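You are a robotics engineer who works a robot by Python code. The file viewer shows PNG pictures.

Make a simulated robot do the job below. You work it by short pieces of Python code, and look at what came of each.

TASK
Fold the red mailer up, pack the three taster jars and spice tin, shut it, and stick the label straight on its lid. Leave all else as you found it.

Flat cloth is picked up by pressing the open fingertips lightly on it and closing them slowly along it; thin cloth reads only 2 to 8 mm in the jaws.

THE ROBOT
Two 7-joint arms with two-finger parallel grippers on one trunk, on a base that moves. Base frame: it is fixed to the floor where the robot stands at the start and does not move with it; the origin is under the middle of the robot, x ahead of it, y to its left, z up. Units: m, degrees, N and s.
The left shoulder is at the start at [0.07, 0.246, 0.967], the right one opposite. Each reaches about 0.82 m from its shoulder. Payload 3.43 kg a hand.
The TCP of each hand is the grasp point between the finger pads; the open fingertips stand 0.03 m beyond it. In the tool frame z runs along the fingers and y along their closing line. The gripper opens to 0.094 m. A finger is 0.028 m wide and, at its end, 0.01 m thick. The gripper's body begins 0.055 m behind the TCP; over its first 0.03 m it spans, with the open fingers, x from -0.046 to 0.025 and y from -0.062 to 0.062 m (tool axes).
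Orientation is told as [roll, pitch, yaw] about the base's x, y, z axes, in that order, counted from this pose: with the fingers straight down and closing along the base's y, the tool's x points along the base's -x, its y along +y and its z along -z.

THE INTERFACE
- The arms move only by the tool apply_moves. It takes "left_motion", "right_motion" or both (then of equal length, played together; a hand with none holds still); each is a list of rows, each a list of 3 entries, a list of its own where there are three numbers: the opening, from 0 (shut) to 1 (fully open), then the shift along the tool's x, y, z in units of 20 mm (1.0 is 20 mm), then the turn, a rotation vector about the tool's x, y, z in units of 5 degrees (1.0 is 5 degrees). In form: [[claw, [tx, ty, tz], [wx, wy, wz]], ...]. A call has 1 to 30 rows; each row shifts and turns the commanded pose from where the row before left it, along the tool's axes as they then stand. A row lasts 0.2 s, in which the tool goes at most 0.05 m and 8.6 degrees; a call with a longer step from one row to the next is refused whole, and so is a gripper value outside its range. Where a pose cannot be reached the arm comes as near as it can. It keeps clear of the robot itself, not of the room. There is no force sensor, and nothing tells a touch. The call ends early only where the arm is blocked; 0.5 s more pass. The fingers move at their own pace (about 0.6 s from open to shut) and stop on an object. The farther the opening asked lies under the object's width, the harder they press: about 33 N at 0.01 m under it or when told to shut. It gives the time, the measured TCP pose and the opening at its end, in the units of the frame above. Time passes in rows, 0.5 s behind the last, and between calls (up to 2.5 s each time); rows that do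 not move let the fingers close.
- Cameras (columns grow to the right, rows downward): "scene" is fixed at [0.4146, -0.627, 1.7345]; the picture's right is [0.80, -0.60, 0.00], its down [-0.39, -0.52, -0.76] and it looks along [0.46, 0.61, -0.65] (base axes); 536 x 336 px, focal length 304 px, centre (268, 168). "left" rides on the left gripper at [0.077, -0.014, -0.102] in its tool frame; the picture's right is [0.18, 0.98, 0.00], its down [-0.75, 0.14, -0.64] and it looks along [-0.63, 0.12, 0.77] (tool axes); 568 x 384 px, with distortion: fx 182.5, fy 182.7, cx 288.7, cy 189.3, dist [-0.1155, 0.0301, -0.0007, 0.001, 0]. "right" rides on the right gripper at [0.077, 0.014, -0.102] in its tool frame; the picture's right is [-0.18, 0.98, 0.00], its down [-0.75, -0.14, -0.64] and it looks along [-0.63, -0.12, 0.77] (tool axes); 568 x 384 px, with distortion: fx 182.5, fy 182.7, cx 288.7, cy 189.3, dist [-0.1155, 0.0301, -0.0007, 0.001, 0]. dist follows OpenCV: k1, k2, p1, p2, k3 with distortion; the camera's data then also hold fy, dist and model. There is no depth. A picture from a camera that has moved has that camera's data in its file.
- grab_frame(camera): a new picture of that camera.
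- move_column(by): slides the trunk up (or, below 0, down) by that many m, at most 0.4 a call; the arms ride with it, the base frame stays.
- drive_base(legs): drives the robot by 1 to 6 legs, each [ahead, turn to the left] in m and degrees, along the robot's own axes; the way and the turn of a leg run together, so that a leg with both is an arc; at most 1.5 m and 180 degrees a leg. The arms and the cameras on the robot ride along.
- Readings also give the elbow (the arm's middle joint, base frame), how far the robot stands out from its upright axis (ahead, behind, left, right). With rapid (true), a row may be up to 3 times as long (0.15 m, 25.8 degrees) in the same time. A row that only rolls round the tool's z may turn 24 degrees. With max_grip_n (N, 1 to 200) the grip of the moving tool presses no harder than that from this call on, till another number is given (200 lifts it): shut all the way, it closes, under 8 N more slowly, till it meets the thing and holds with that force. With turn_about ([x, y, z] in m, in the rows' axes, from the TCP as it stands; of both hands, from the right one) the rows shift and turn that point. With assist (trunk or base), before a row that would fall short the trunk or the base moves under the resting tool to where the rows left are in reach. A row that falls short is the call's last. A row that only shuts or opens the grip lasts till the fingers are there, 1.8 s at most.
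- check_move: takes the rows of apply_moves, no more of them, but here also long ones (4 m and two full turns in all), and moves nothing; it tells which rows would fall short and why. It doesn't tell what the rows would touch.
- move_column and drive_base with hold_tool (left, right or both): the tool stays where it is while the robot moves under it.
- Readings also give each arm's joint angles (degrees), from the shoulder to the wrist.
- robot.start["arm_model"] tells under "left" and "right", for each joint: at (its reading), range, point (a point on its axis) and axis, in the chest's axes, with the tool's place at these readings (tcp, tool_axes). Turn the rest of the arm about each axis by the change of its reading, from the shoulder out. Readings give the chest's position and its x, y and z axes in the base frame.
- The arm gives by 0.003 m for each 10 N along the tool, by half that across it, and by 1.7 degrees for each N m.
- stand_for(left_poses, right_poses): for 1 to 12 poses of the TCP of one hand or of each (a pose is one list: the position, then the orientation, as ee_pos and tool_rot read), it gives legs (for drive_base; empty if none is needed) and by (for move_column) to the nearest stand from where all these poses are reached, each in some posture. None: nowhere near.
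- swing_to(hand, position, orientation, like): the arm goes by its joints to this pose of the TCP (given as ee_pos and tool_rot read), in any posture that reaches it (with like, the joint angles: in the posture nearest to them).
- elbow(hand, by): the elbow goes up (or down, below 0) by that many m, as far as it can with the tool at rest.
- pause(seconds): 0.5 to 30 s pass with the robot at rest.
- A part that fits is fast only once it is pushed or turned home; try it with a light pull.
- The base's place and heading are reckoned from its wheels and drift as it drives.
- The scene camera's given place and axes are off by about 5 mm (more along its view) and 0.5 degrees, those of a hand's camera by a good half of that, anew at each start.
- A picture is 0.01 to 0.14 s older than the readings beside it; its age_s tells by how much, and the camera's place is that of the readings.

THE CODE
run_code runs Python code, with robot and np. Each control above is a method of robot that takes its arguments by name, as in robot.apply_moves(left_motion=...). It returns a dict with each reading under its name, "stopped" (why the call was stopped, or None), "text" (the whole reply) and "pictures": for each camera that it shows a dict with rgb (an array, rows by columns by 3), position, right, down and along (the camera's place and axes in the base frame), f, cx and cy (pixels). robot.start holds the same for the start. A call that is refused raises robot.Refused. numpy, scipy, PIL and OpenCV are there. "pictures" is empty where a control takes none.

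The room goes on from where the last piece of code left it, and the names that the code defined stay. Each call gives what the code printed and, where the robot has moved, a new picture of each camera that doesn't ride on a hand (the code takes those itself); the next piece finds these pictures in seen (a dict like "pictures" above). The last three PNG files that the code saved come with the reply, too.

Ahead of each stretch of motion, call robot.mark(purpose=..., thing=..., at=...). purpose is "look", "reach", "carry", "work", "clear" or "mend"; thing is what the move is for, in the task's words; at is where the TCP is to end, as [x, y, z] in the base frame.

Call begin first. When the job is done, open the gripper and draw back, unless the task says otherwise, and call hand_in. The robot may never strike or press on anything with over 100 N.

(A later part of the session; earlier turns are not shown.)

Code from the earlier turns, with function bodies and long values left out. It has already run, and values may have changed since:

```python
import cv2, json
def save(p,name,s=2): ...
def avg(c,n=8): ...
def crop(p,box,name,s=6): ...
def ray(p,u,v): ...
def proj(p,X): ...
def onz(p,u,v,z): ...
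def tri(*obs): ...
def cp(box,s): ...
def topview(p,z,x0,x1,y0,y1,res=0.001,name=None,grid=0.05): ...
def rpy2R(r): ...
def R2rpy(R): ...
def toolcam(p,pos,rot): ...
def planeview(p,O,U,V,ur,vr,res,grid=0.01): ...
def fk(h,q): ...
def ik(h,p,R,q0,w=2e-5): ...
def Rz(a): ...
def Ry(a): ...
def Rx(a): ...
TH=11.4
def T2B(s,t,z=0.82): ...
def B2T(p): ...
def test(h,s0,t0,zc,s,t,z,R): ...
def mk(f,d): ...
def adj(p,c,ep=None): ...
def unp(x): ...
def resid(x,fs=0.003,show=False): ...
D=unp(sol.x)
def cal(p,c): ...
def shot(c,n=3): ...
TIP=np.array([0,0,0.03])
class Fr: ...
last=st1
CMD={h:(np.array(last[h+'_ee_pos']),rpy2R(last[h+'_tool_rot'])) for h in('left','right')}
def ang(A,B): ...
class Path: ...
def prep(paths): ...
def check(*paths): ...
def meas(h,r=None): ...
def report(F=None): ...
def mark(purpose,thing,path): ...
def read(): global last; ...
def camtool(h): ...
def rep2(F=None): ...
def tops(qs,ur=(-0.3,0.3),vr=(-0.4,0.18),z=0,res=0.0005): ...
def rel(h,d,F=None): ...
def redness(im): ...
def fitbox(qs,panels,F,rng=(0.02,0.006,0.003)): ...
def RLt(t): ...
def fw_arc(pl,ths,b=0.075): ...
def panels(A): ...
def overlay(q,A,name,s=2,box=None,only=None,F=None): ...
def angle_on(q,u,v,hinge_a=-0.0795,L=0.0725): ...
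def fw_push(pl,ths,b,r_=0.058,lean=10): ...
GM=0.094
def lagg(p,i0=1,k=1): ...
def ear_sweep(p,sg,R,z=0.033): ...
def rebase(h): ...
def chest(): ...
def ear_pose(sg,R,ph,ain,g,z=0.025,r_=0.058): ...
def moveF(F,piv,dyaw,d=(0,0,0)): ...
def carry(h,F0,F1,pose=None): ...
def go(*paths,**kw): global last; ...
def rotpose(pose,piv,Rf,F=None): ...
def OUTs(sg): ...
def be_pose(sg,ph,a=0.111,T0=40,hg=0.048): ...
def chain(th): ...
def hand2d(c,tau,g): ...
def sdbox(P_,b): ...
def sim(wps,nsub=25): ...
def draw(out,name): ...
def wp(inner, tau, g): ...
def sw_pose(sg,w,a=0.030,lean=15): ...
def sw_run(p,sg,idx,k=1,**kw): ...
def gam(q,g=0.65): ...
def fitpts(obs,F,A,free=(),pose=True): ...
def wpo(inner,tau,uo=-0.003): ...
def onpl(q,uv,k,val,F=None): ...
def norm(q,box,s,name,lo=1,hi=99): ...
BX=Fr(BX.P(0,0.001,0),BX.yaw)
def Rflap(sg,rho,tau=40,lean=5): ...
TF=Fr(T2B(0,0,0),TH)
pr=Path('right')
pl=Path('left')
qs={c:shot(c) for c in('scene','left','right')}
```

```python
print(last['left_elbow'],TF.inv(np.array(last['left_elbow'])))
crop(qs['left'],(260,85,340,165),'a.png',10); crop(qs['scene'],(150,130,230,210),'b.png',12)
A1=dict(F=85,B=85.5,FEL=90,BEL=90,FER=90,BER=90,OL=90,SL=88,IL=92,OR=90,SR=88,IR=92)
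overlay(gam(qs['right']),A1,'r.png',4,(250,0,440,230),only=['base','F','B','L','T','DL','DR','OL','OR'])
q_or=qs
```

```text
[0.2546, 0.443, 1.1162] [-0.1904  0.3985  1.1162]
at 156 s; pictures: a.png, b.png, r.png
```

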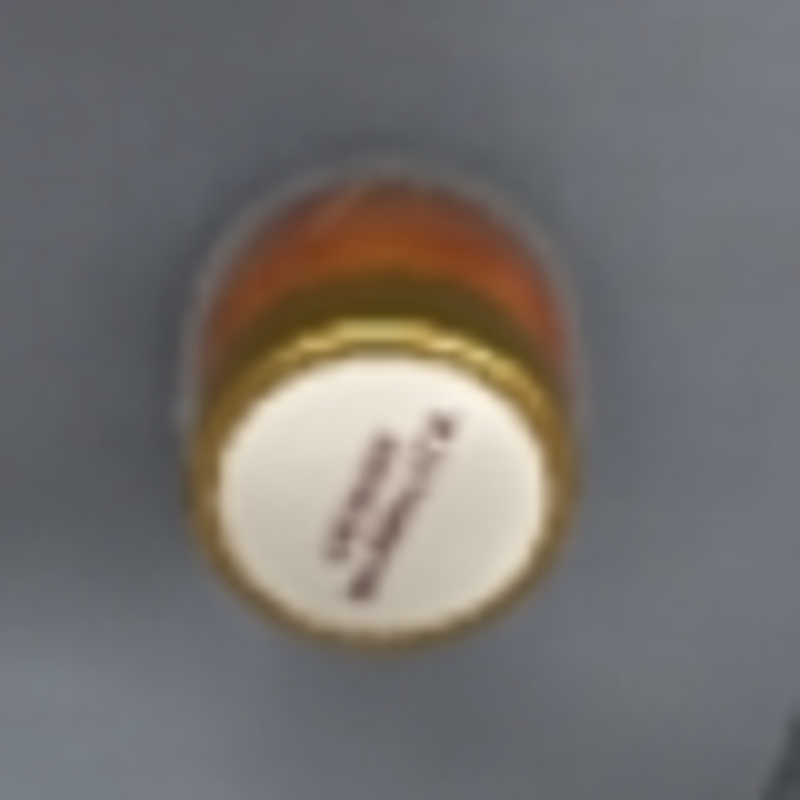

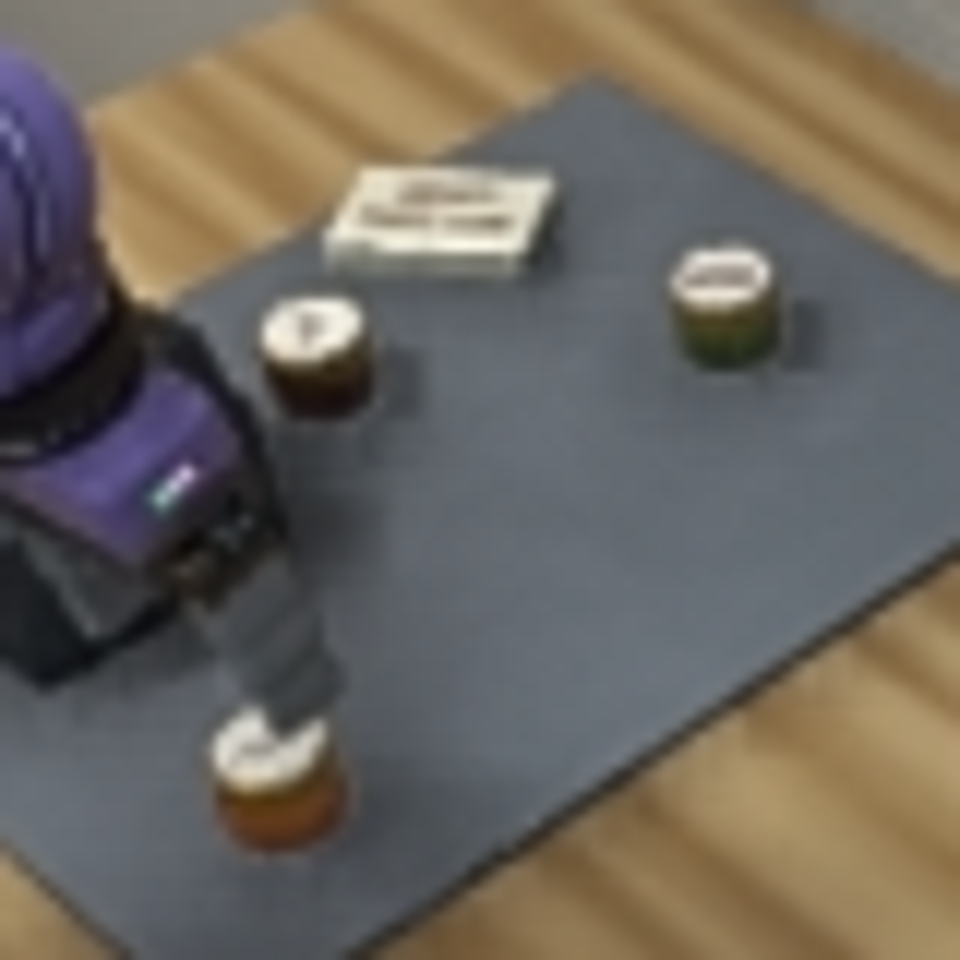

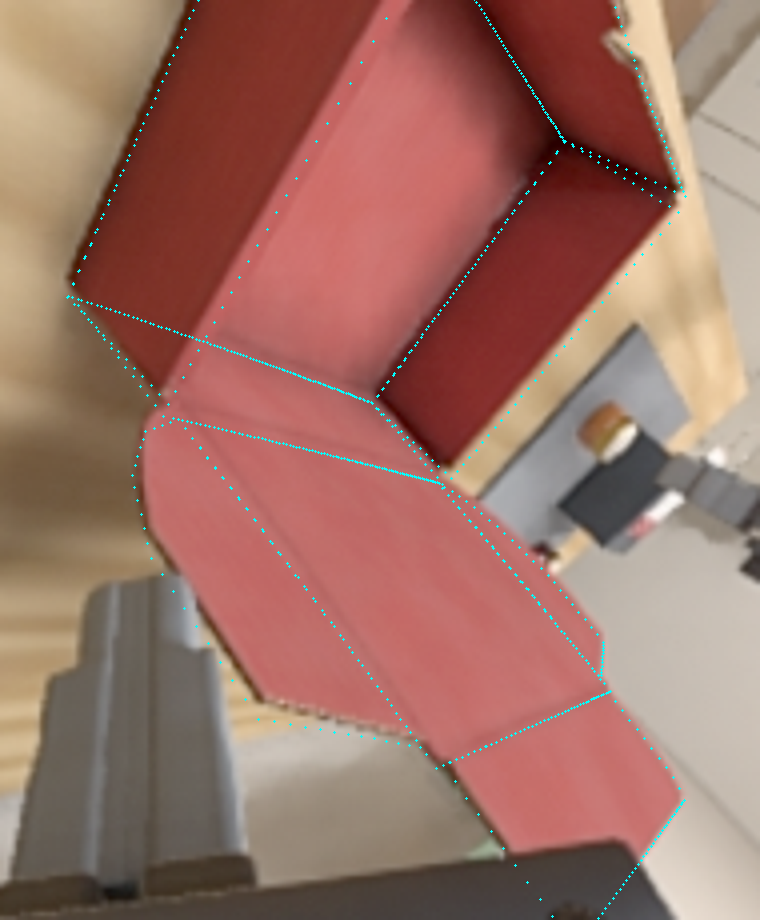

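```python
cl=cp((260,85),10); cs=cp((150,130),12); ql,qsn=qs['left'],qs['scene']
X,r=tri((ql,*cl(385,495)),(qsn,*cs(268,748))); print('orange',TF.inv(X),r)
for z in(0.868,0.874):
    e=[TF.inv(onz(ql,*cl(*uv),z)) for uv in[(188,490),(583,490),(385,318),(385,655)]]; print(z,np.round(e,4),'d',np.linalg.norm(e[0]-e[1]).round(4),np.linalg.norm(e[2]-e[3]).round(4),'c',np.mean(e,0).round(4))
for z in(0.824,0.83): print('foot near edge',z,TF.inv(onz(ql,*cl(380,160),z)))
for nm,uv in[('brown',(313,327)),('green',(722,275))]: print(nm,TF.inv(onz(qsn,*cs(*uv),X[2])))
for z in(0.845,0.85):
    t=np.array([TF.inv(onz(qsn,*cs(*uv),z)) for uv in[(368,168),(557,177),(520,250),(322,240)]]); print(z,t.round(4),'c',t.mean(0).round(4)); 
    for i in range(4): d=t[(i+1)%4]-t[i]; print('  ',np.linalg.norm(d).round(4),np.degrees(np.arctan2(d[1],d[0])).round(1))
# mat corner
Xm,r=tri((ql,515/2-.5,58/2-.5),(qsn,*cp((120,110),4)(199,425))); print('mat corner',TF.inv(Xm),r)
```

```text
orange [0.1431 0.2282 0.864 ] [0.0013, 0.0013]
0.868 [[0.1488 0.2071 0.868 ]
 [0.1338 0.2476 0.868 ]
 [0.1221 0.2201 0.868 ]
 [0.1629 0.2356 0.868 ]] d 0.0431 0.0436 c [0.1419 0.2276 0.868 ]
0.874 [[0.1447 0.2065 0.874 ]
 [0.1302 0.2455 0.874 ]
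 [0.119  0.219  0.874 ]
 [0.1583 0.2339 0.874 ]] d 0.0416 0.0421 c [0.138  0.2262 0.874 ]
foot near edge 0.824 [0.1262 0.2207 0.824 ]
foot near edge 0.83 [0.1236 0.2198 0.83  ]
brown [0.2897 0.414  0.864 ]
green [0.4187 0.3199 0.864 ]
0.845 [[0.381  0.5123 0.845 ]
 [0.4305 0.4469 0.845 ]
 [0.3884 0.4168 0.845 ]
 [0.338  0.4839 0.845 ]] c [0.3845 0.465  0.845 ]
   0.0821 -52.9
   0.0517 -144.5
   0.0839 127.0
   0.0516 33.5
0.85 [[0.3775 0.5058 0.85  ]
 [0.4267 0.4407 0.85  ]
 [0.3849 0.4108 0.85  ]
 [0.3347 0.4775 0.85  ]] c [0.3809 0.4587 0.85  ]
   0.0816 -52.9
   0.0514 -144.5
   0.0835 127.0
   0.0513 33.5
mat corner [0.0731 0.1599 0.8248] [0.001, 0.001]
at 156 s; pictures: none, as the robot has not moved
```

```python
ZM=0.8248
GP=np.array([0,0,0.015])
rebase('left')
pl=Path('left')
g_or=TF.pose((0.1425,0.2275,0.852),Rz(8)@Ry(-12),tp=GP)
pl.to(g_or,0.070/GM,via=[TF.P(0.136,0.2265,0.885)],n=5)
pl.wait(1); pl.add(g_or,0.038/GM); pl.wait(1)
mark('reach','taster jar (orange)',pl)
go(pl); report(TF); rep2(TF)
qs={c:shot(c) for c in('scene','left')}
save(qs['left'],'l.png',2)
```

```text
left tip [0.147  0.2275 0.8367] err mm [ 1.4 -0.4 -0.7] rot err [ 0.4  0.1 -0.1] gap 0.0464 q [140.  80.  35. 122. -71. -86.  73.]
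right tip [ 0.2335 -0.4471  1.0073] err mm [-0.5 -0.1 -0.7] rot err [ 0.1  0.  -0.2] gap 0.0 q [141.  55.  32.  78.   7. -93. -12.]
 settled left tip [0.1474 0.2266 0.8366] err mm [ 1.8 -1.3 -0.8] rot err [ 0.3  0.  -0.2]
 settled right tip [ 0.2332 -0.4481  1.0072] err mm [-0.8 -1.1 -0.8] rot err [ 0.1  0.  -0.2]
at 158 s; pictures: scene, l.png
```

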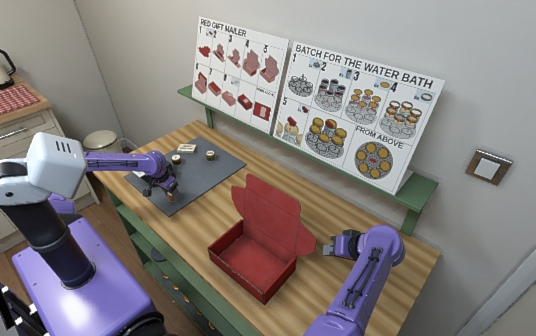

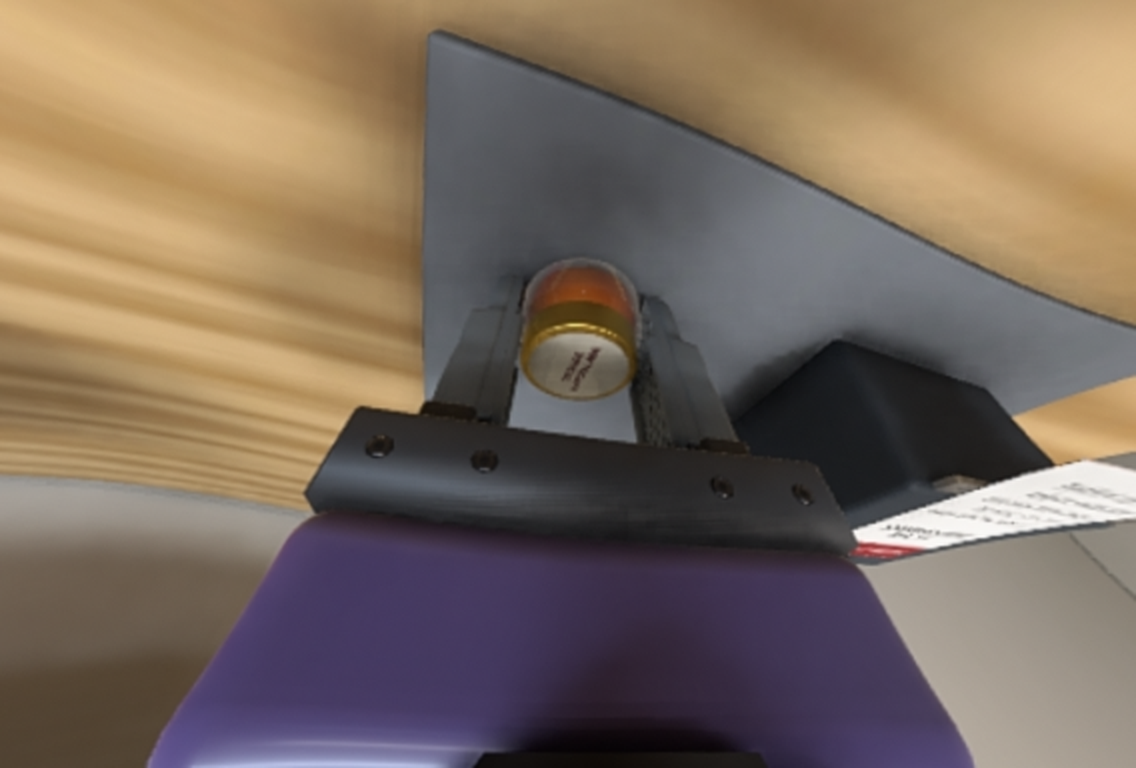

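```python
q_or2=qs
def show(p,F=None,tp=TIP,step=1):
    F=F or BX
    for i,(pp,R,g) in enumerate(p.pts):
        if i%step==0 or i==len(p.pts)-1: print(i,F.inv(pp+R@tp).round(3),round(g*GM,3))
pl=Path('left')
put=BX.pose((0.040,-0.050,0.0285),Rz(-10)@Ry(-12),tp=GP)
pl.to(put,via=[TF.P(0.138,0.226,0.98),BX.P(-0.01,0.30,0.17),BX.P(-0.01,0.02,0.19),BX.P(0.03,-0.055,0.17),BX.P(0.04,-0.05,0.09)],tp=GP,v=0.042)
show(pl,tp=GP); check(pl)
```

```text
0 [0.015 0.463 0.029] 0.038
1 [0.014 0.46  0.052] 0.038
2 [0.012 0.45  0.076] 0.038
3 [0.009 0.43  0.099] 0.038
4 [0.007 0.403 0.118] 0.038
5 [0.005 0.37  0.132] 0.038
6 [0.003 0.334 0.143] 0.038
7 [0.002 0.295 0.152] 0.038
8 [0.002 0.255 0.158] 0.038
9 [0.002 0.214 0.162] 0.038
10 [0.003 0.172 0.164] 0.038
11 [0.006 0.131 0.164] 0.038
12 [0.009 0.09  0.162] 0.038
13 [0.013 0.051 0.156] 0.038
14 [0.018 0.015 0.146] 0.038
15 [ 0.025 -0.016  0.13 ] 0.038
16 [ 0.032 -0.038  0.106] 0.038
17 [ 0.037 -0.047  0.078] 0.038
18 [ 0.039 -0.05   0.051] 0.038
19 [ 0.04  -0.05   0.028] 0.038
check 19 rows: every row is in reach
at 158 s; pictures: scene
```

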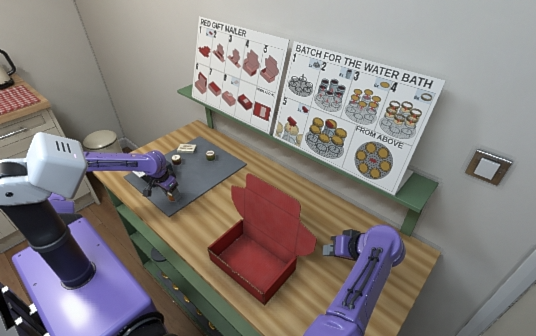

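```python
pl=Path('left')
Rp=Rz(-10)@Ry(-12)
pl.to(BX.pose((0.040,-0.050,0.040),Rp,tp=GP),via=[TF.P(0.138,0.226,0.96),BX.P(-0.01,0.30,0.14),BX.P(-0.01,0.02,0.17),BX.P(0.03,-0.055,0.15),BX.P(0.04,-0.05,0.09)],tp=GP,v=0.042)
for z in(0.031,0.027): pl.add(BX.pose((0.040,-0.050,z),Rp,tp=GP))
show(pl,tp=GP,step=3)
mark('carry','taster jar (orange) into the mailer',pl)
go(pl); report(); rep2()
qs={c:shot(c) for c in('scene','left','right')}
save(gam(qs['left']),'l.png',2); crop(gam(qs['right']),(250,0,500,230),'r.png',4)
```

```text
0 [0.015 0.463 0.029] 0.038
3 [0.009 0.421 0.093] 0.038
6 [0.003 0.318 0.127] 0.038
9 [0.003 0.197 0.142] 0.038
12 [0.01  0.075 0.142] 0.038
15 [ 0.028 -0.027  0.113] 0.038
18 [ 0.04 -0.05  0.04] 0.038
20 [ 0.04  -0.05   0.027] 0.038
left tip [ 0.0442 -0.0509  0.0116] err mm [ 1.1 -0.3 -0.8] rot err [-0.2  0.   0.2] gap 0.0464 q [113. -16.  59.  66. -44. -74.  87.]
right tip [ 0.0804 -0.2151  0.184 ] err mm [ 0.4 -0.1 -1. ] rot err [ 0.1  0.  -0.2] gap 0.0 q [141.  55.  32.  78.   7. -93. -12.]
 settled left tip [ 0.0439 -0.0518  0.0111] err mm [ 0.8 -1.3 -1.2] rot err [-0.2  0.2  0.2]
 settled right tip [ 0.0786 -0.2161  0.1841] err mm [-1.4 -1.1 -0.9] rot err [ 0.2 -0.1 -0.1]
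at 163 s; pictures: scene, l.png, r.png
```

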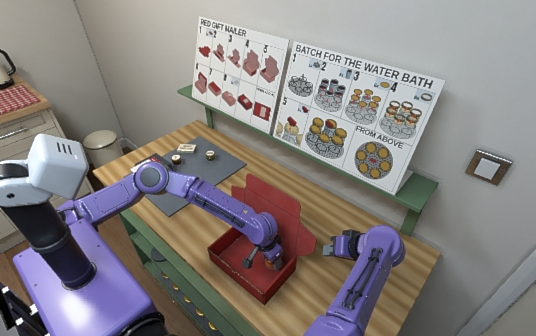

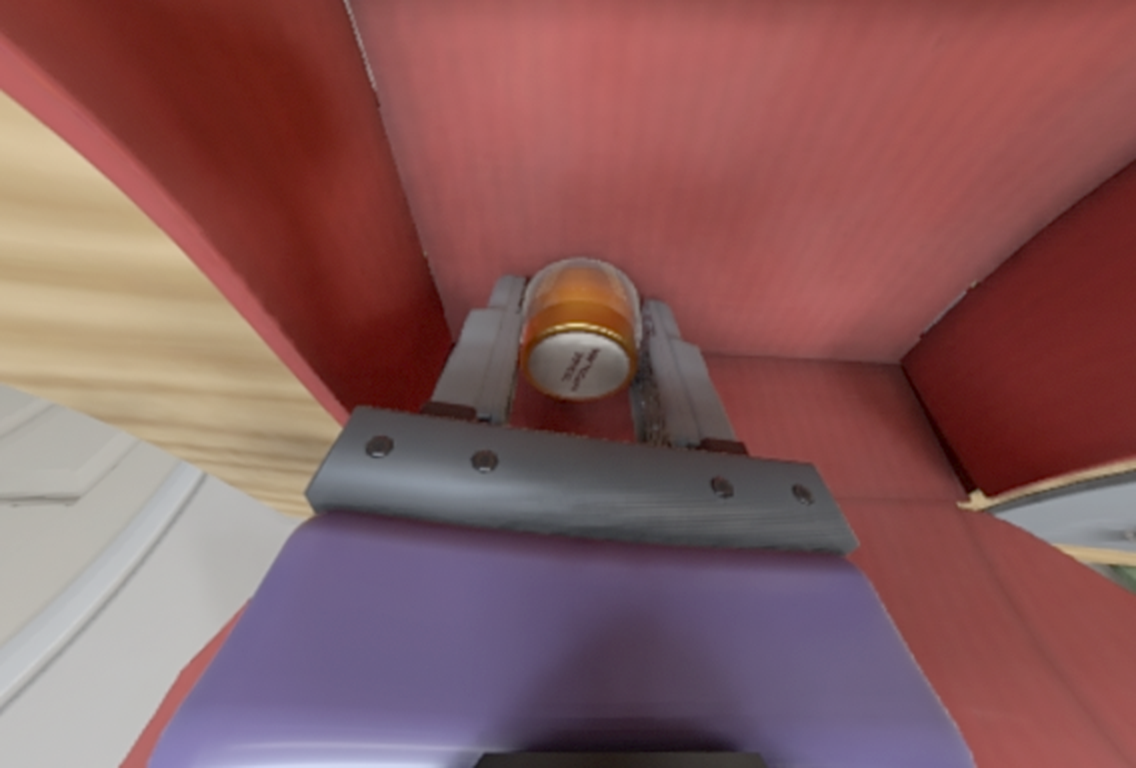

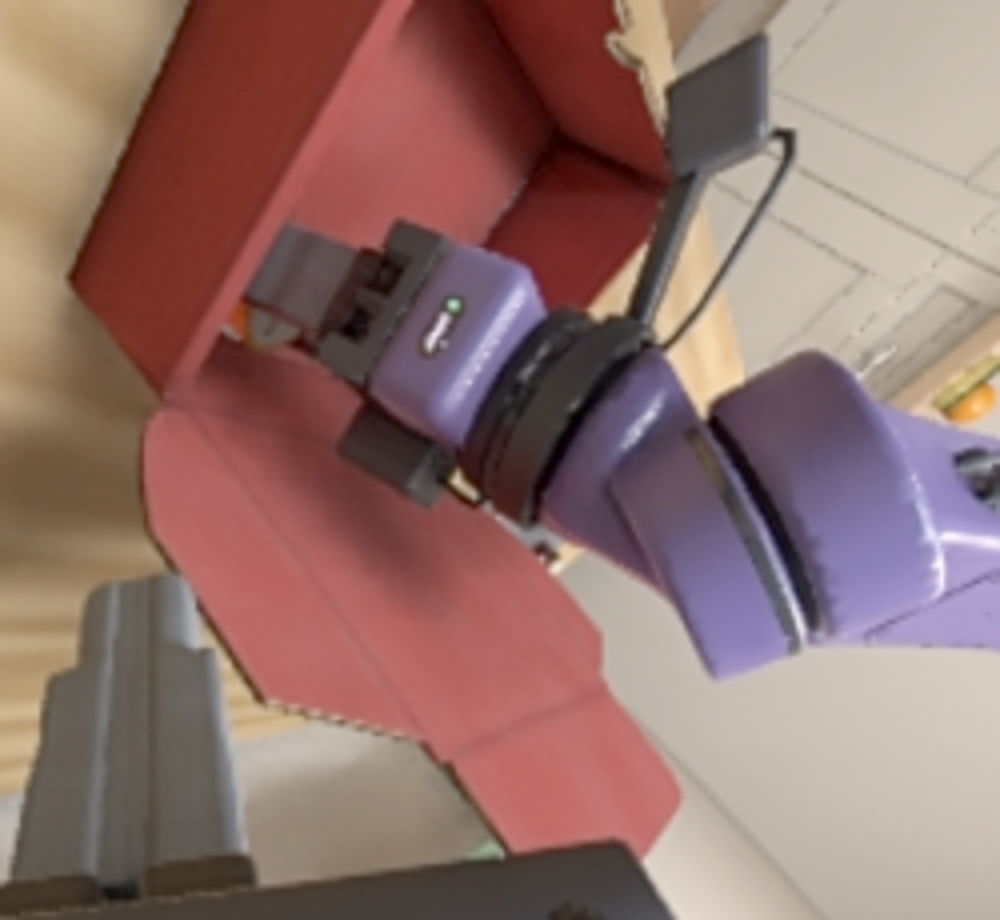

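```python
crop(gam(qs['left']),(160,0,240,150),'a.png',7); crop(gam(qs['left']),(430,120,510,200),'b.png',10)
overlay(gam(qs['left']),A1,'l.png',2,only=['base','F','B','L','OL','OR','IL','IR'])
```

```text
at 163 s; pictures: a.png, b.png, l.png
```

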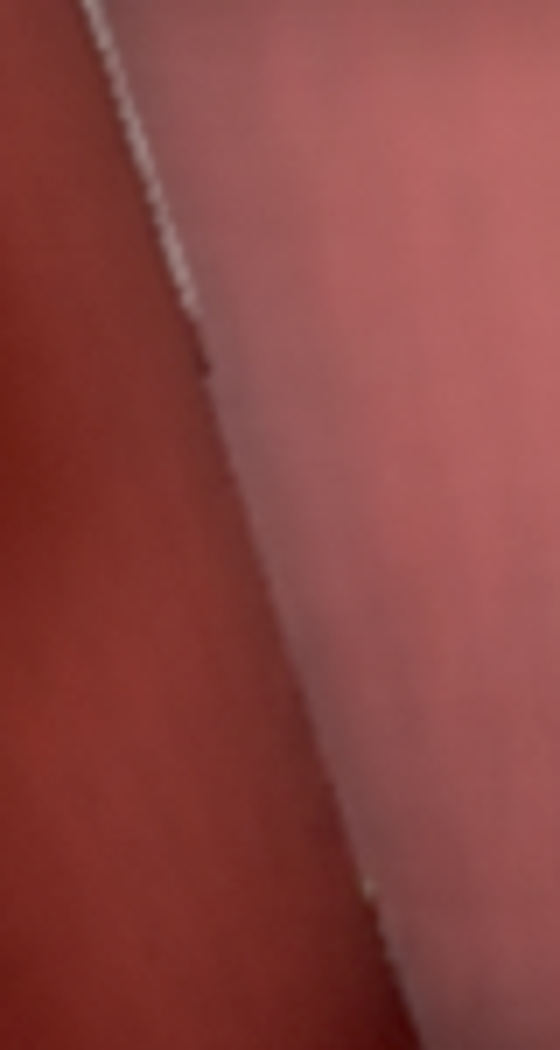

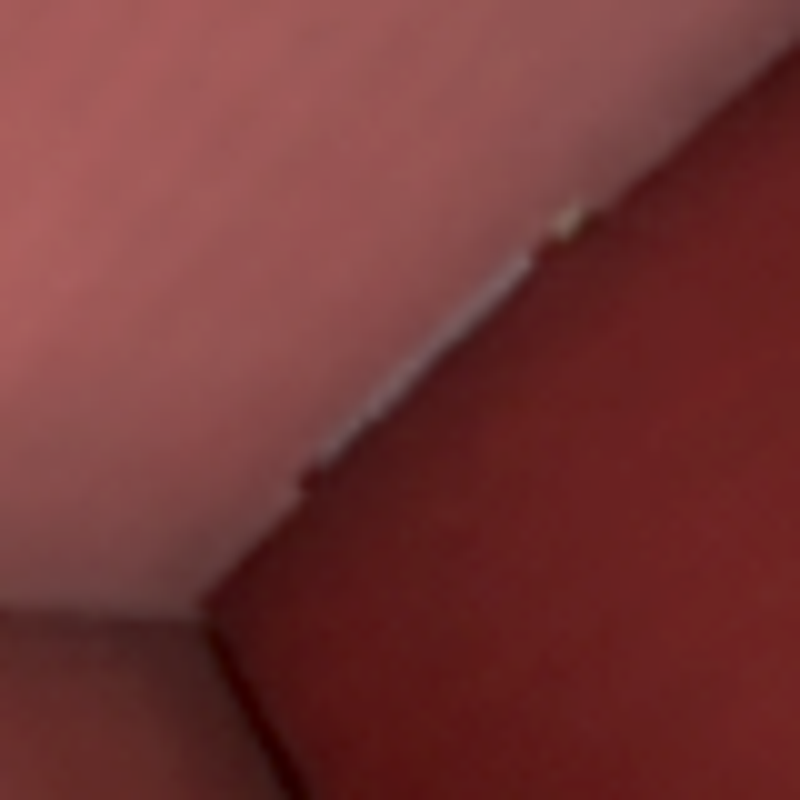

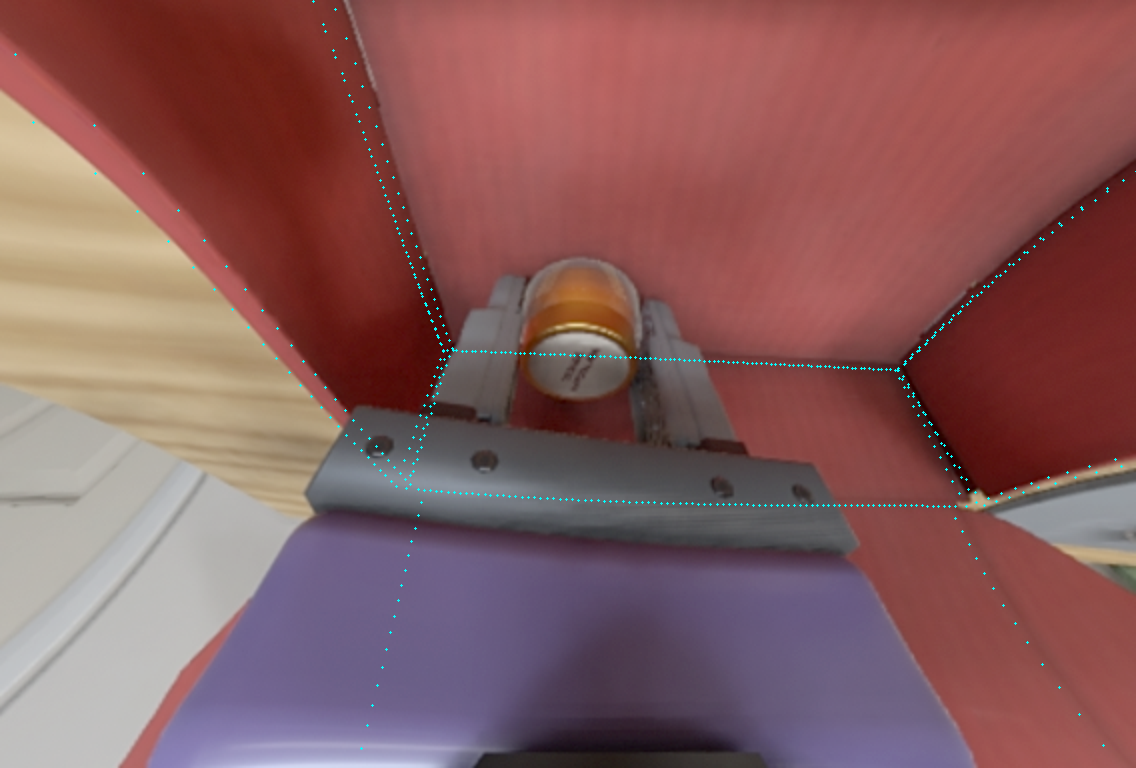

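```python
pl=Path('left')
pl.add(CMD['left'],0.060/GM); pl.wait(1)
pl.to(TF.pose((0.278,0.410,0.925),Rz(10)@Ry(-13)),0.076/GM,via=[BX.P(0.032,-0.05,0.14),BX.P(-0.005,-0.04,0.15),BX.P(-0.03,0.22,0.16),TF.P(0.20,0.25,1.0),TF.P(0.27,0.40,1.0)],gf=(0.3,0.7),v=0.046)
show(pl); check(pl)
```

```text
0 [ 0.043 -0.051  0.012] 0.038
1 [ 0.043 -0.051  0.012] 0.06
2 [ 0.043 -0.051  0.012] 0.06
3 [ 0.04  -0.05   0.036] 0.06
4 [ 0.036 -0.047  0.064] 0.06
5 [ 0.028 -0.036  0.092] 0.06
6 [ 0.02  -0.011  0.114] 0.06
7 [0.015 0.022 0.129] 0.06
8 [0.013 0.06  0.138] 0.06
9 [0.013 0.1   0.145] 0.06
10 [0.015 0.142 0.15 ] 0.062
11 [0.02  0.185 0.154] 0.064
12 [0.026 0.229 0.158] 0.066
13 [0.033 0.273 0.16 ] 0.068
14 [0.042 0.317 0.162] 0.07
15 [0.052 0.36  0.163] 0.072
16 [0.064 0.402 0.164] 0.074
17 [0.076 0.442 0.163] 0.076
18 [0.089 0.481 0.162] 0.076
19 [0.102 0.518 0.16 ] 0.076
20 [0.116 0.552 0.155] 0.076
21 [0.129 0.583 0.149] 0.076
22 [0.141 0.61  0.139] 0.076
23 [0.152 0.63  0.123] 0.076
24 [0.157 0.64  0.102] 0.076
check 24 rows: every row is in reach
at 163 s; pictures: scene
```

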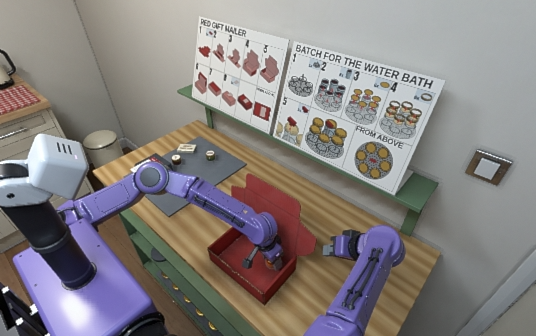

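```python
mark('reach','taster jar (brown)',pl)
go(pl); report(TF); rep2(TF)
qs={c:shot(c) for c in('scene','left')}; q_br=qs
save(qs['left'],'l.png',2); crop(qs['scene'],(120,110,400,336),'s.png',4)
```

```text
left tip [0.2797 0.4106 0.9237] err mm [ 1.7  0.6 -1.3] rot err [-0.2 -0.1 -0.1] gap 0.0753 q [126.  62.  48.  66. -47. -89.  34.]
right tip [ 0.235  -0.4472  1.006 ] err mm [ 1.1 -0.2 -2. ] rot err [ 0.1  0.  -0.2] gap 0.0 q [141.  55.  32.  78.   7. -93. -12.]
 settled left tip [0.2805 0.4106 0.9225] err mm [ 2.5  0.6 -2.5] rot err [-0.1 -0.  -0.2]
 settled right tip [ 0.2328 -0.4484  1.007 ] err mm [-1.2 -1.4 -1. ] rot err [ 0.1  0.1 -0.1]
at 168 s; pictures: scene, l.png, s.png
```

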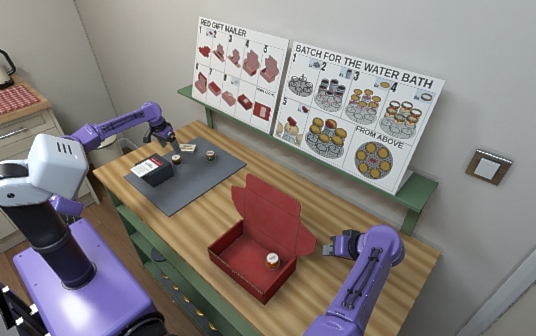

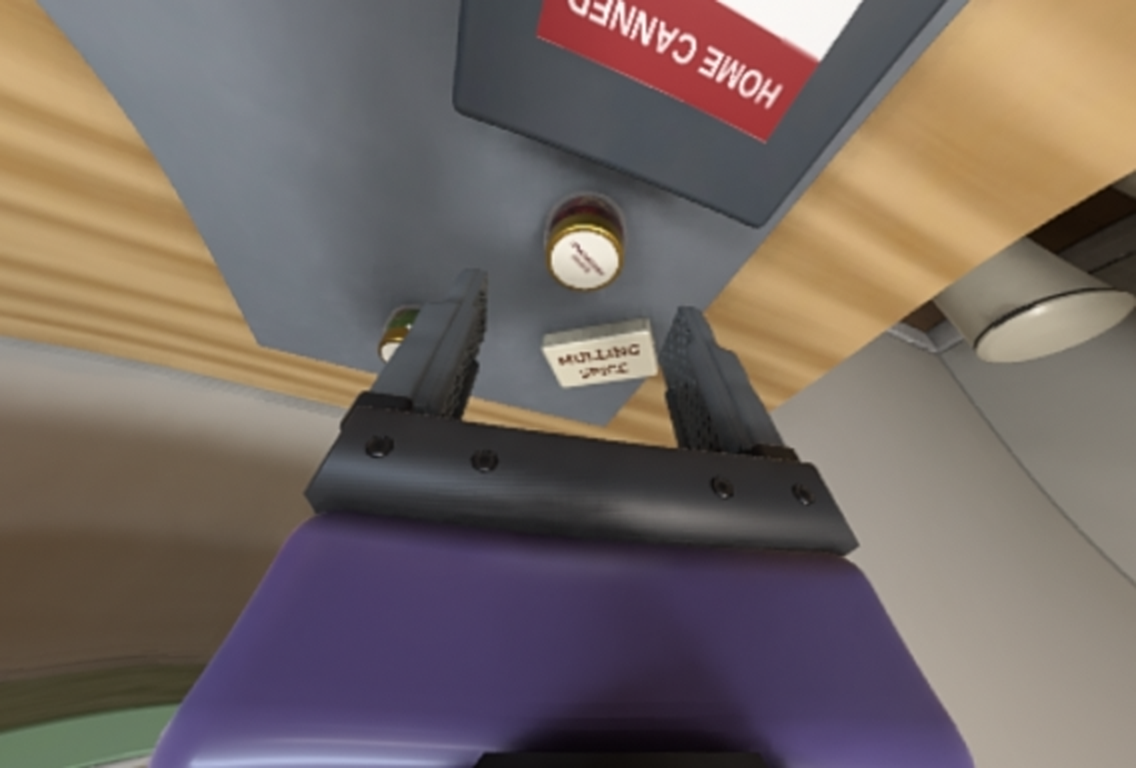

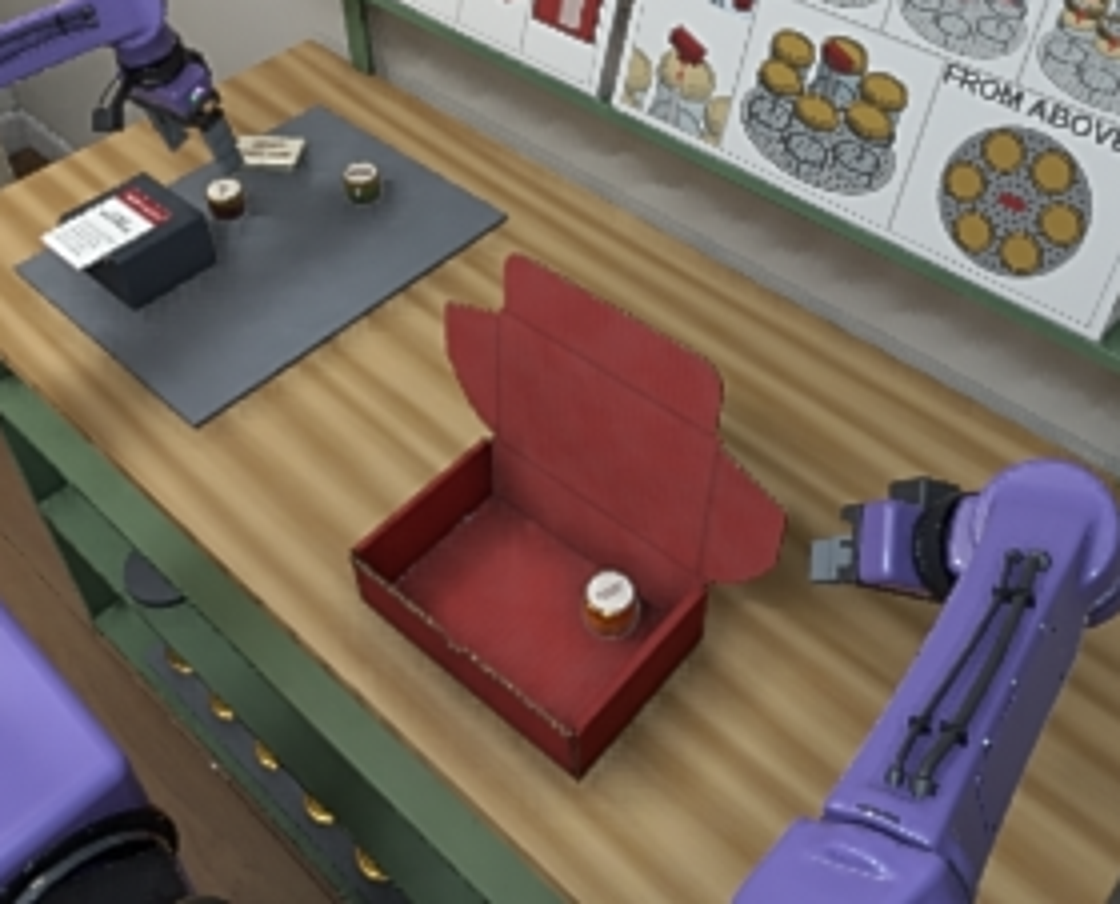

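```python
ql=qs['left']
def jar(q,uv0,z=0.866,r=30):
    im=q['rgb'].astype(float); u0,v0=map(int,uv0); m=np.zeros(im.shape[:2],np.uint8)
    sub=im[v0-r:v0+r,u0-r:u0+r]; w=(sub.min(2)>0.62*np.percentile(sub.min(2),97)).astype(np.uint8)
    n,lab=cv2.connectedComponents(w); cnt=np.bincount(lab[r-6:r+6,r-6:r+6].ravel(),minlength=n); cnt[0]=0
    c=max(cv2.findContours((lab==cnt.argmax()).astype(np.uint8),cv2.RETR_EXTERNAL,cv2.CHAIN_APPROX_NONE)[0],key=len)[:,0]+[u0-r,v0-r]
    P=np.array([TF.inv(onz(q,*p,z)) for p in c])[:,:2]
    s=np.linalg.lstsq(np.c_[2*P,np.ones(len(P))],(P**2).sum(1),rcond=None)[0]; R=np.sqrt(s[2]+s[0]**2+s[1]**2)
    print('jar',s[:2].round(4),'R',R.round(4),'rms',np.std(np.linalg.norm(P-s[:2],axis=1)).round(4)); return s[:2]
jar(q_or['left'],(298,134)); cb=jar(ql,(293,129))
H=lambda X,Y:(X/2-.5,Y/2-.5)
for uv in[(456,107),(759,226)]: print('disp',TF.inv(onz(ql,*H(*uv),0.903)))
for uv in[(537,37),(767,143)]: print('label',TF.inv(onz(ql,*H(*uv),0.905)))
crop(ql,(260,150,340,205),'a.png',12)
```

```text
jar [0.1442 0.2282] R 0.0176 rms 0.0004
jar [0.2907 0.4147] R 0.0173 rms 0.0004
disp [0.227  0.3476 0.903 ]
disp [0.2247 0.4631 0.903 ]
label [0.2011 0.3674 0.905 ]
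label [0.1994 0.4443 0.905 ]
at 168 s; pictures: a.png
```

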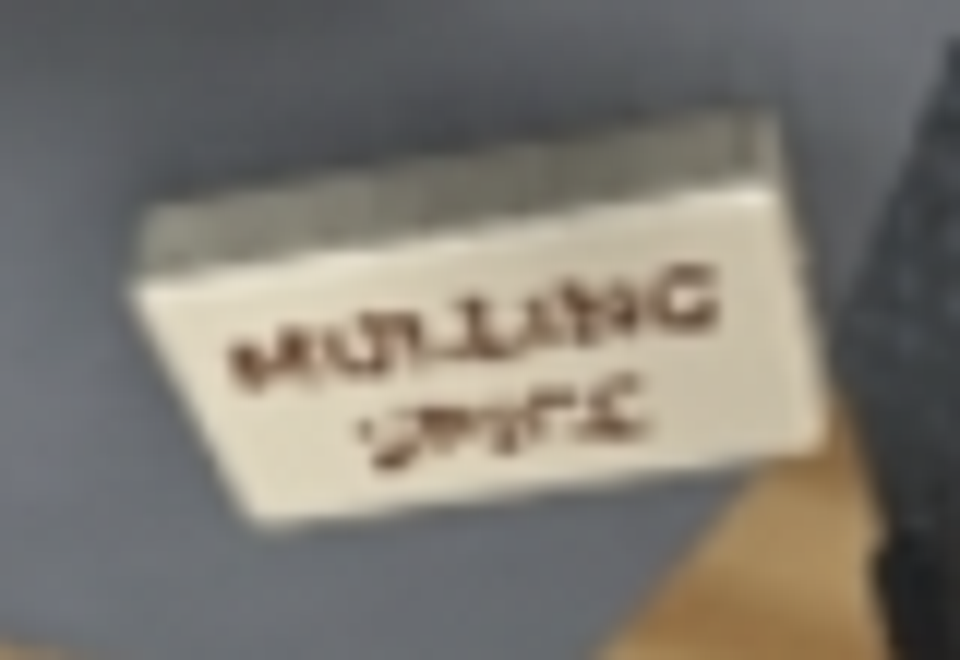

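```python
c=cp((260,150),12)
for z in(0.843,0.846):
    t=np.array([TF.inv(onz(ql,*c(*uv),z)) for uv in[(126,280),(787,178),(830,452),(253,537)]]); print(z,t.round(4),'c',t.mean(0).round(4))
    for i in range(4): d=t[(i+1)%4]-t[i]; print('  ',np.linalg.norm(d).round(4),np.degrees(np.arctan2(d[1],d[0])).round(1))
print([TF.inv(onz(ql,*c(*uv),ZM)) for uv in[(142,205),(775,103)]])
rebase('left')
pl=Path('left')
g_br=TF.pose((0.2895,0.4145,0.852),Rz(10)@Ry(-13),tp=GP)
pl.to(g_br,0.070/GM,via=[TF.P(0.284,0.4135,0.885)],n=5)
pl.wait(1); pl.add(g_br,0.038/GM); pl.wait(1)
mark('reach','taster jar (brown)',pl)
go(pl); report(TF); rep2(TF)
qs={c:shot(c) for c in('scene','left')}; q_br2=qs
save(qs['left'],'l.png',2)
```

```text
0.843 [[0.3913 0.4161 0.843 ]
 [0.3415 0.4857 0.843 ]
 [0.3864 0.5178 0.843 ]
 [0.439  0.4495 0.843 ]] c [0.3895 0.4673 0.843 ]
   0.0856 125.6
   0.0552 35.6
   0.0863 -52.4
   0.0582 -145.0
0.846 [[0.388  0.4155 0.846 ]
 [0.3389 0.4841 0.846 ]
 [0.3832 0.5157 0.846 ]
 [0.435  0.4484 0.846 ]] c [0.3863 0.4659 0.846 ]
   0.0843 125.6
   0.0544 35.6
   0.0849 -52.4
   0.0573 -145.0
[array([0.3957, 0.4176, 0.8248]), array([0.3455, 0.4879, 0.8248])]
left tip [0.2925 0.4138 0.8374] err mm [-0.3 -1.3  0.1] rot err [-0.   0.2  0.3] gap 0.0465 q [115.  59.  45.  62. -48. -76.  28.]
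right tip [ 0.2345 -0.4475  1.0058] err mm [ 0.6 -0.4 -2.2] rot err [ 0.1  0.  -0.2] gap 0.0 q [141.  55.  32.  78.   7. -93. -12.]
 settled left tip [0.2906 0.4141 0.8375] err mm [-2.2 -1.   0.1] rot err [0.  0.4 0.2]
 settled right tip [ 0.2324 -0.4486  1.0069] err mm [-1.6 -1.5 -1.1] rot err [ 0.1  0.1 -0.1]
at 171 s; pictures: scene, l.png
```

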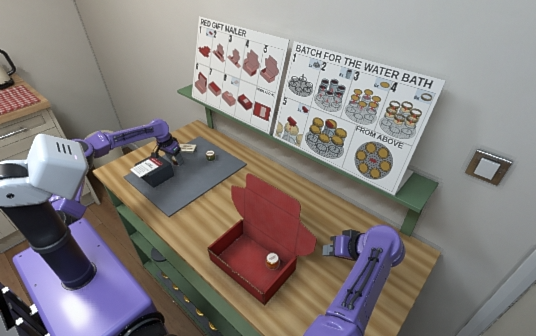

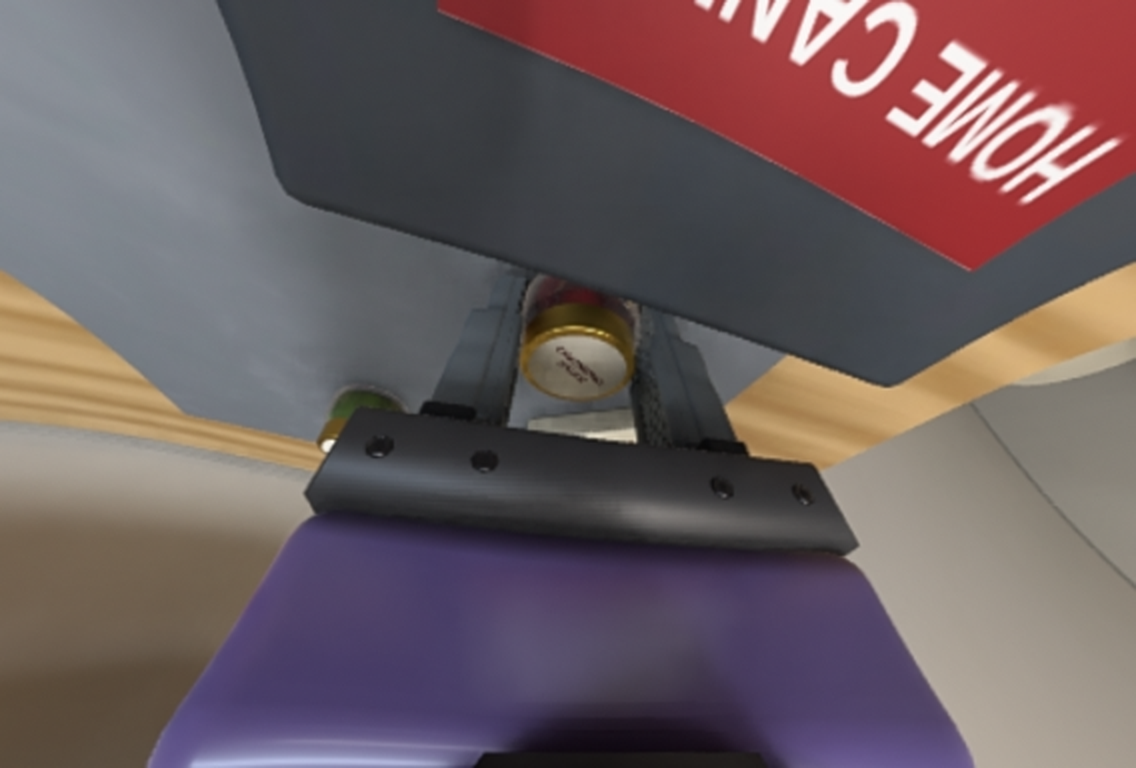

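```python
pl=Path('left')
Rp=Rz(-5)@Ry(-13)
pl.to(BX.pose((0.038,0.040,0.041),Rp,tp=GP),via=[TF.P(0.295,0.412,0.97),TF.P(0.29,0.25,0.98),BX.P(-0.03,0.30,0.15),BX.P(-0.02,0.05,0.17),BX.P(0.02,0.035,0.15),BX.P(0.038,0.04,0.09)],tp=GP,v=0.044)
for z in(0.032,0.0275): pl.add(BX.pose((0.038,0.040,z),Rp,tp=GP))
show(pl,tp=GP); check(pl)
```

```text
0 [0.169 0.644 0.029] 0.038
1 [0.17  0.64  0.052] 0.038
2 [0.168 0.628 0.076] 0.038
3 [0.164 0.606 0.097] 0.038
4 [0.155 0.578 0.112] 0.038
5 [0.143 0.546 0.124] 0.038
6 [0.13  0.511 0.132] 0.038
7 [0.116 0.475 0.139] 0.038
8 [0.1   0.437 0.143] 0.038
9 [0.085 0.398 0.147] 0.038
10 [0.07  0.358 0.149] 0.038
11 [0.056 0.317 0.151] 0.038
12 [0.044 0.276 0.152] 0.038
13 [0.033 0.236 0.152] 0.038
14 [0.024 0.195 0.15 ] 0.038
15 [0.018 0.156 0.147] 0.038
16 [0.014 0.119 0.142] 0.038
17 [0.016 0.084 0.133] 0.038
18 [0.022 0.056 0.116] 0.038
19 [0.031 0.042 0.091] 0.038
20 [0.036 0.04  0.064] 0.038
21 [0.038 0.04  0.041] 0.038
22 [0.038 0.04  0.032] 0.038
23 [0.038 0.04  0.027] 0.038
check 23 rows: every row is in reach
at 171 s; pictures: scene
```

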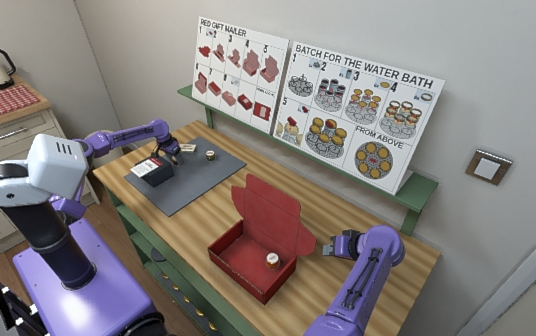

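```python
mark('carry','taster jar (brown) into the mailer',pl)
go(pl); report(); rep2()
qs={c:shot(c) for c in('scene','left')}
save(gam(qs['left']),'l.png',2)
# green jar from the still scene picture and the last hand pictures
crop(q_br['left'],(180,140,230,190),'a.png',12)
```

```text
left tip [0.0417 0.0375 0.0128] err mm [ 0.3 -2.2 -0. ] rot err [0.3 0.2 0.3] gap 0.0465 q [119.  -1.  57.  88. -51. -69.  95.]
right tip [ 0.0786 -0.2151  0.1839] err mm [-1.4 -0.1 -1.1] rot err [ 0.1  0.  -0.2] gap 0.0 q [141.  55.  32.  78.   7. -93. -12.]
 settled left tip [0.0435 0.0382 0.0119] err mm [ 2.1 -1.5 -0.9] rot err [0.4 0.2 0.4]
 settled right tip [ 0.0792 -0.2164  0.1828] err mm [-0.8 -1.4 -2.2] rot err [ 0.2  0.1 -0.1]
at 176 s; pictures: scene, l.png, a.png
```

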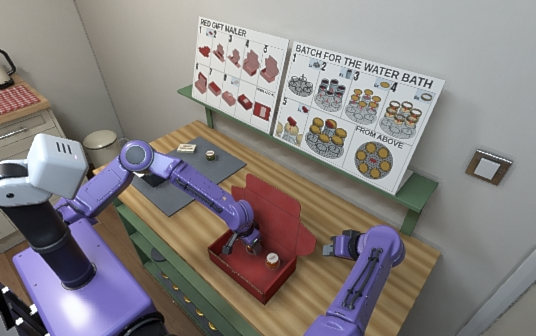

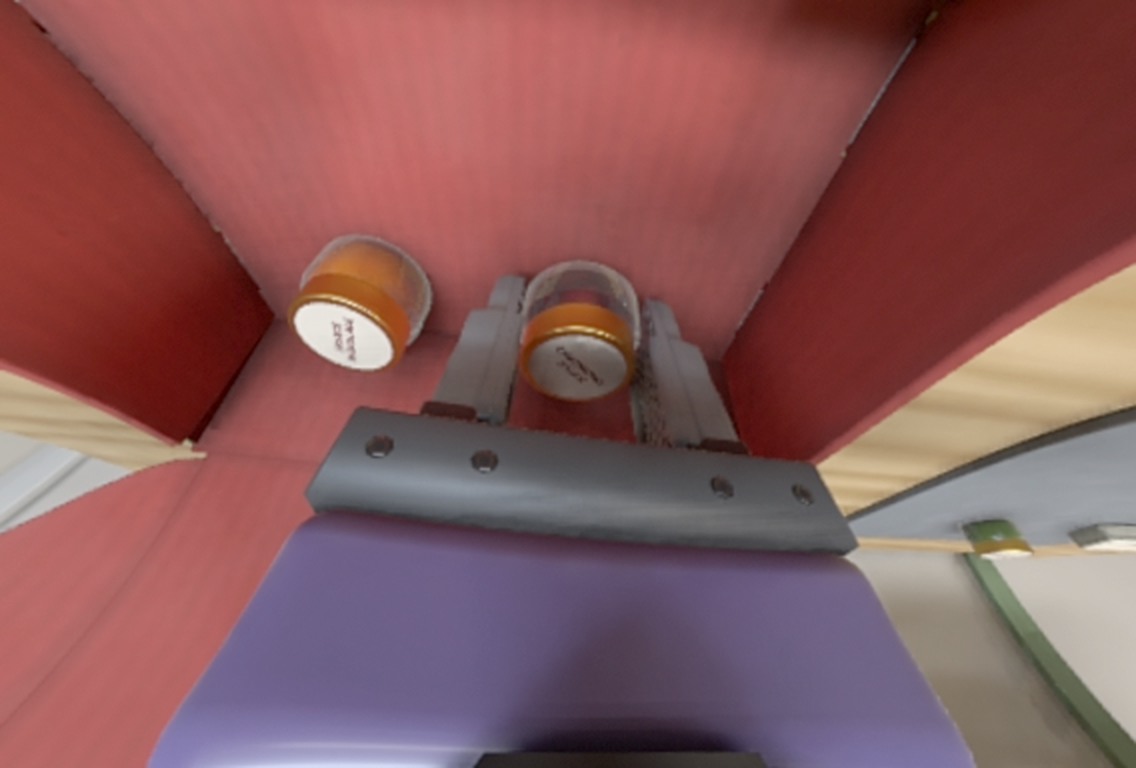

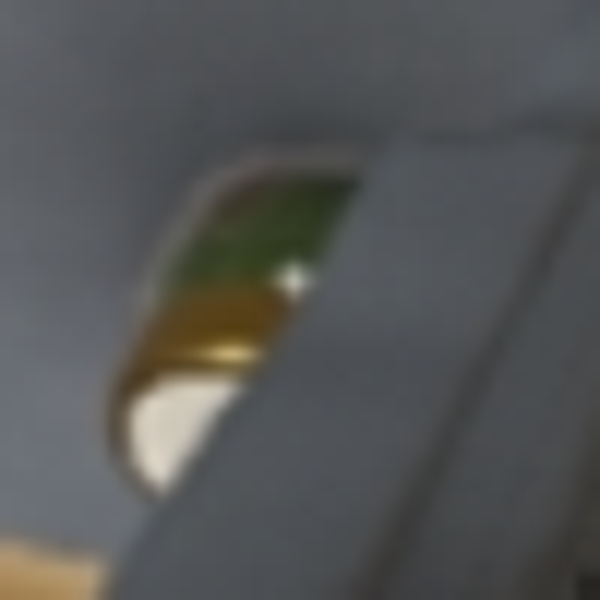

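```python
pl=Path('left')
pl.add(CMD['left'],0.060/GM); pl.wait(1)
Rg=Rz(17)@Ry(-22)
pre=TF.pose((0.419-0.027,0.320-0.008,0.922),Rg)
pl.to(pre,0.076/GM,via=[BX.P(0.028,0.04,0.14),BX.P(-0.005,0.05,0.15),BX.P(-0.04,0.27,0.15),TF.P(0.27,0.22,0.98),TF.P(0.37,0.30,0.975)],gf=(0.3,0.7),v=0.046)
show(pl,step=2); 
pc_=Path('left'); pc_.pts=list(pl.pts); pc_.to(TF.pose((0.419,0.320,0.852),Rg,tp=GP),n=3); check(pc_)
```

```text
0 [0.041 0.04  0.013] 0.038
2 [0.041 0.04  0.013] 0.06
4 [0.033 0.043 0.067] 0.06
6 [0.017 0.083 0.119] 0.06
8 [0.02  0.161 0.14 ] 0.06
10 [0.043 0.246 0.147] 0.065
12 [0.081 0.328 0.149] 0.071
14 [0.129 0.402 0.148] 0.076
16 [0.182 0.465 0.142] 0.076
18 [0.232 0.512 0.129] 0.076
20 [0.267 0.537 0.099] 0.076
check 23 rows: every row is in reach
at 176 s; pictures: scene
```

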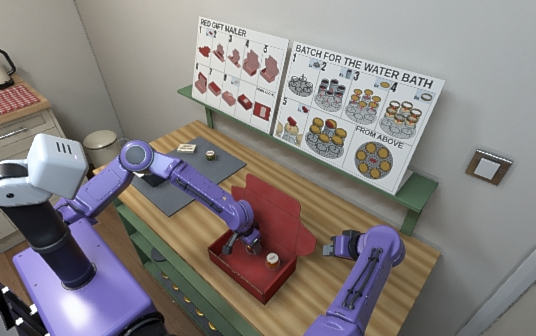

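```python
mark('reach','taster jar (green)',pl)
go(pl); report(TF); rep2(TF)
qs={c:shot(c) for c in('scene','left')}; q_gr=qs
save(qs['left'],'l.png',2); crop(qs['scene'],(120,110,400,336),'s.png',4)
uv=proj(qs['left'],TF.P(0.419,0.32,0.866))[0]; print(uv); cg=jar(qs['left'],uv)
```

```text
left tip [0.3928 0.3119 0.9234] err mm [ 0.8 -0.1  1.4] rot err [0.3 0.4 0.3] gap 0.0758 q [115.  41.  50.  53. -50. -76.  46.]
right tip [ 0.2321 -0.447   1.0072] err mm [-1.8  0.1 -0.8] rot err [ 0.1  0.  -0.2] gap 0.0 q [141.  55.  32.  78.   7. -93. -12.]
 settled left tip [0.3929 0.3124 0.9232] err mm [0.9 0.4 1.2] rot err [0.2 0.3 0.2]
 settled right tip [ 0.2329 -0.4483  1.0061] err mm [-1.1 -1.3 -1.9] rot err [ 0.2  0.  -0.1]
[287.864  132.9722]
jar [0.4197 0.3193] R 0.0175 rms 0.0004
at 180 s; pictures: scene, l.png, s.png
```

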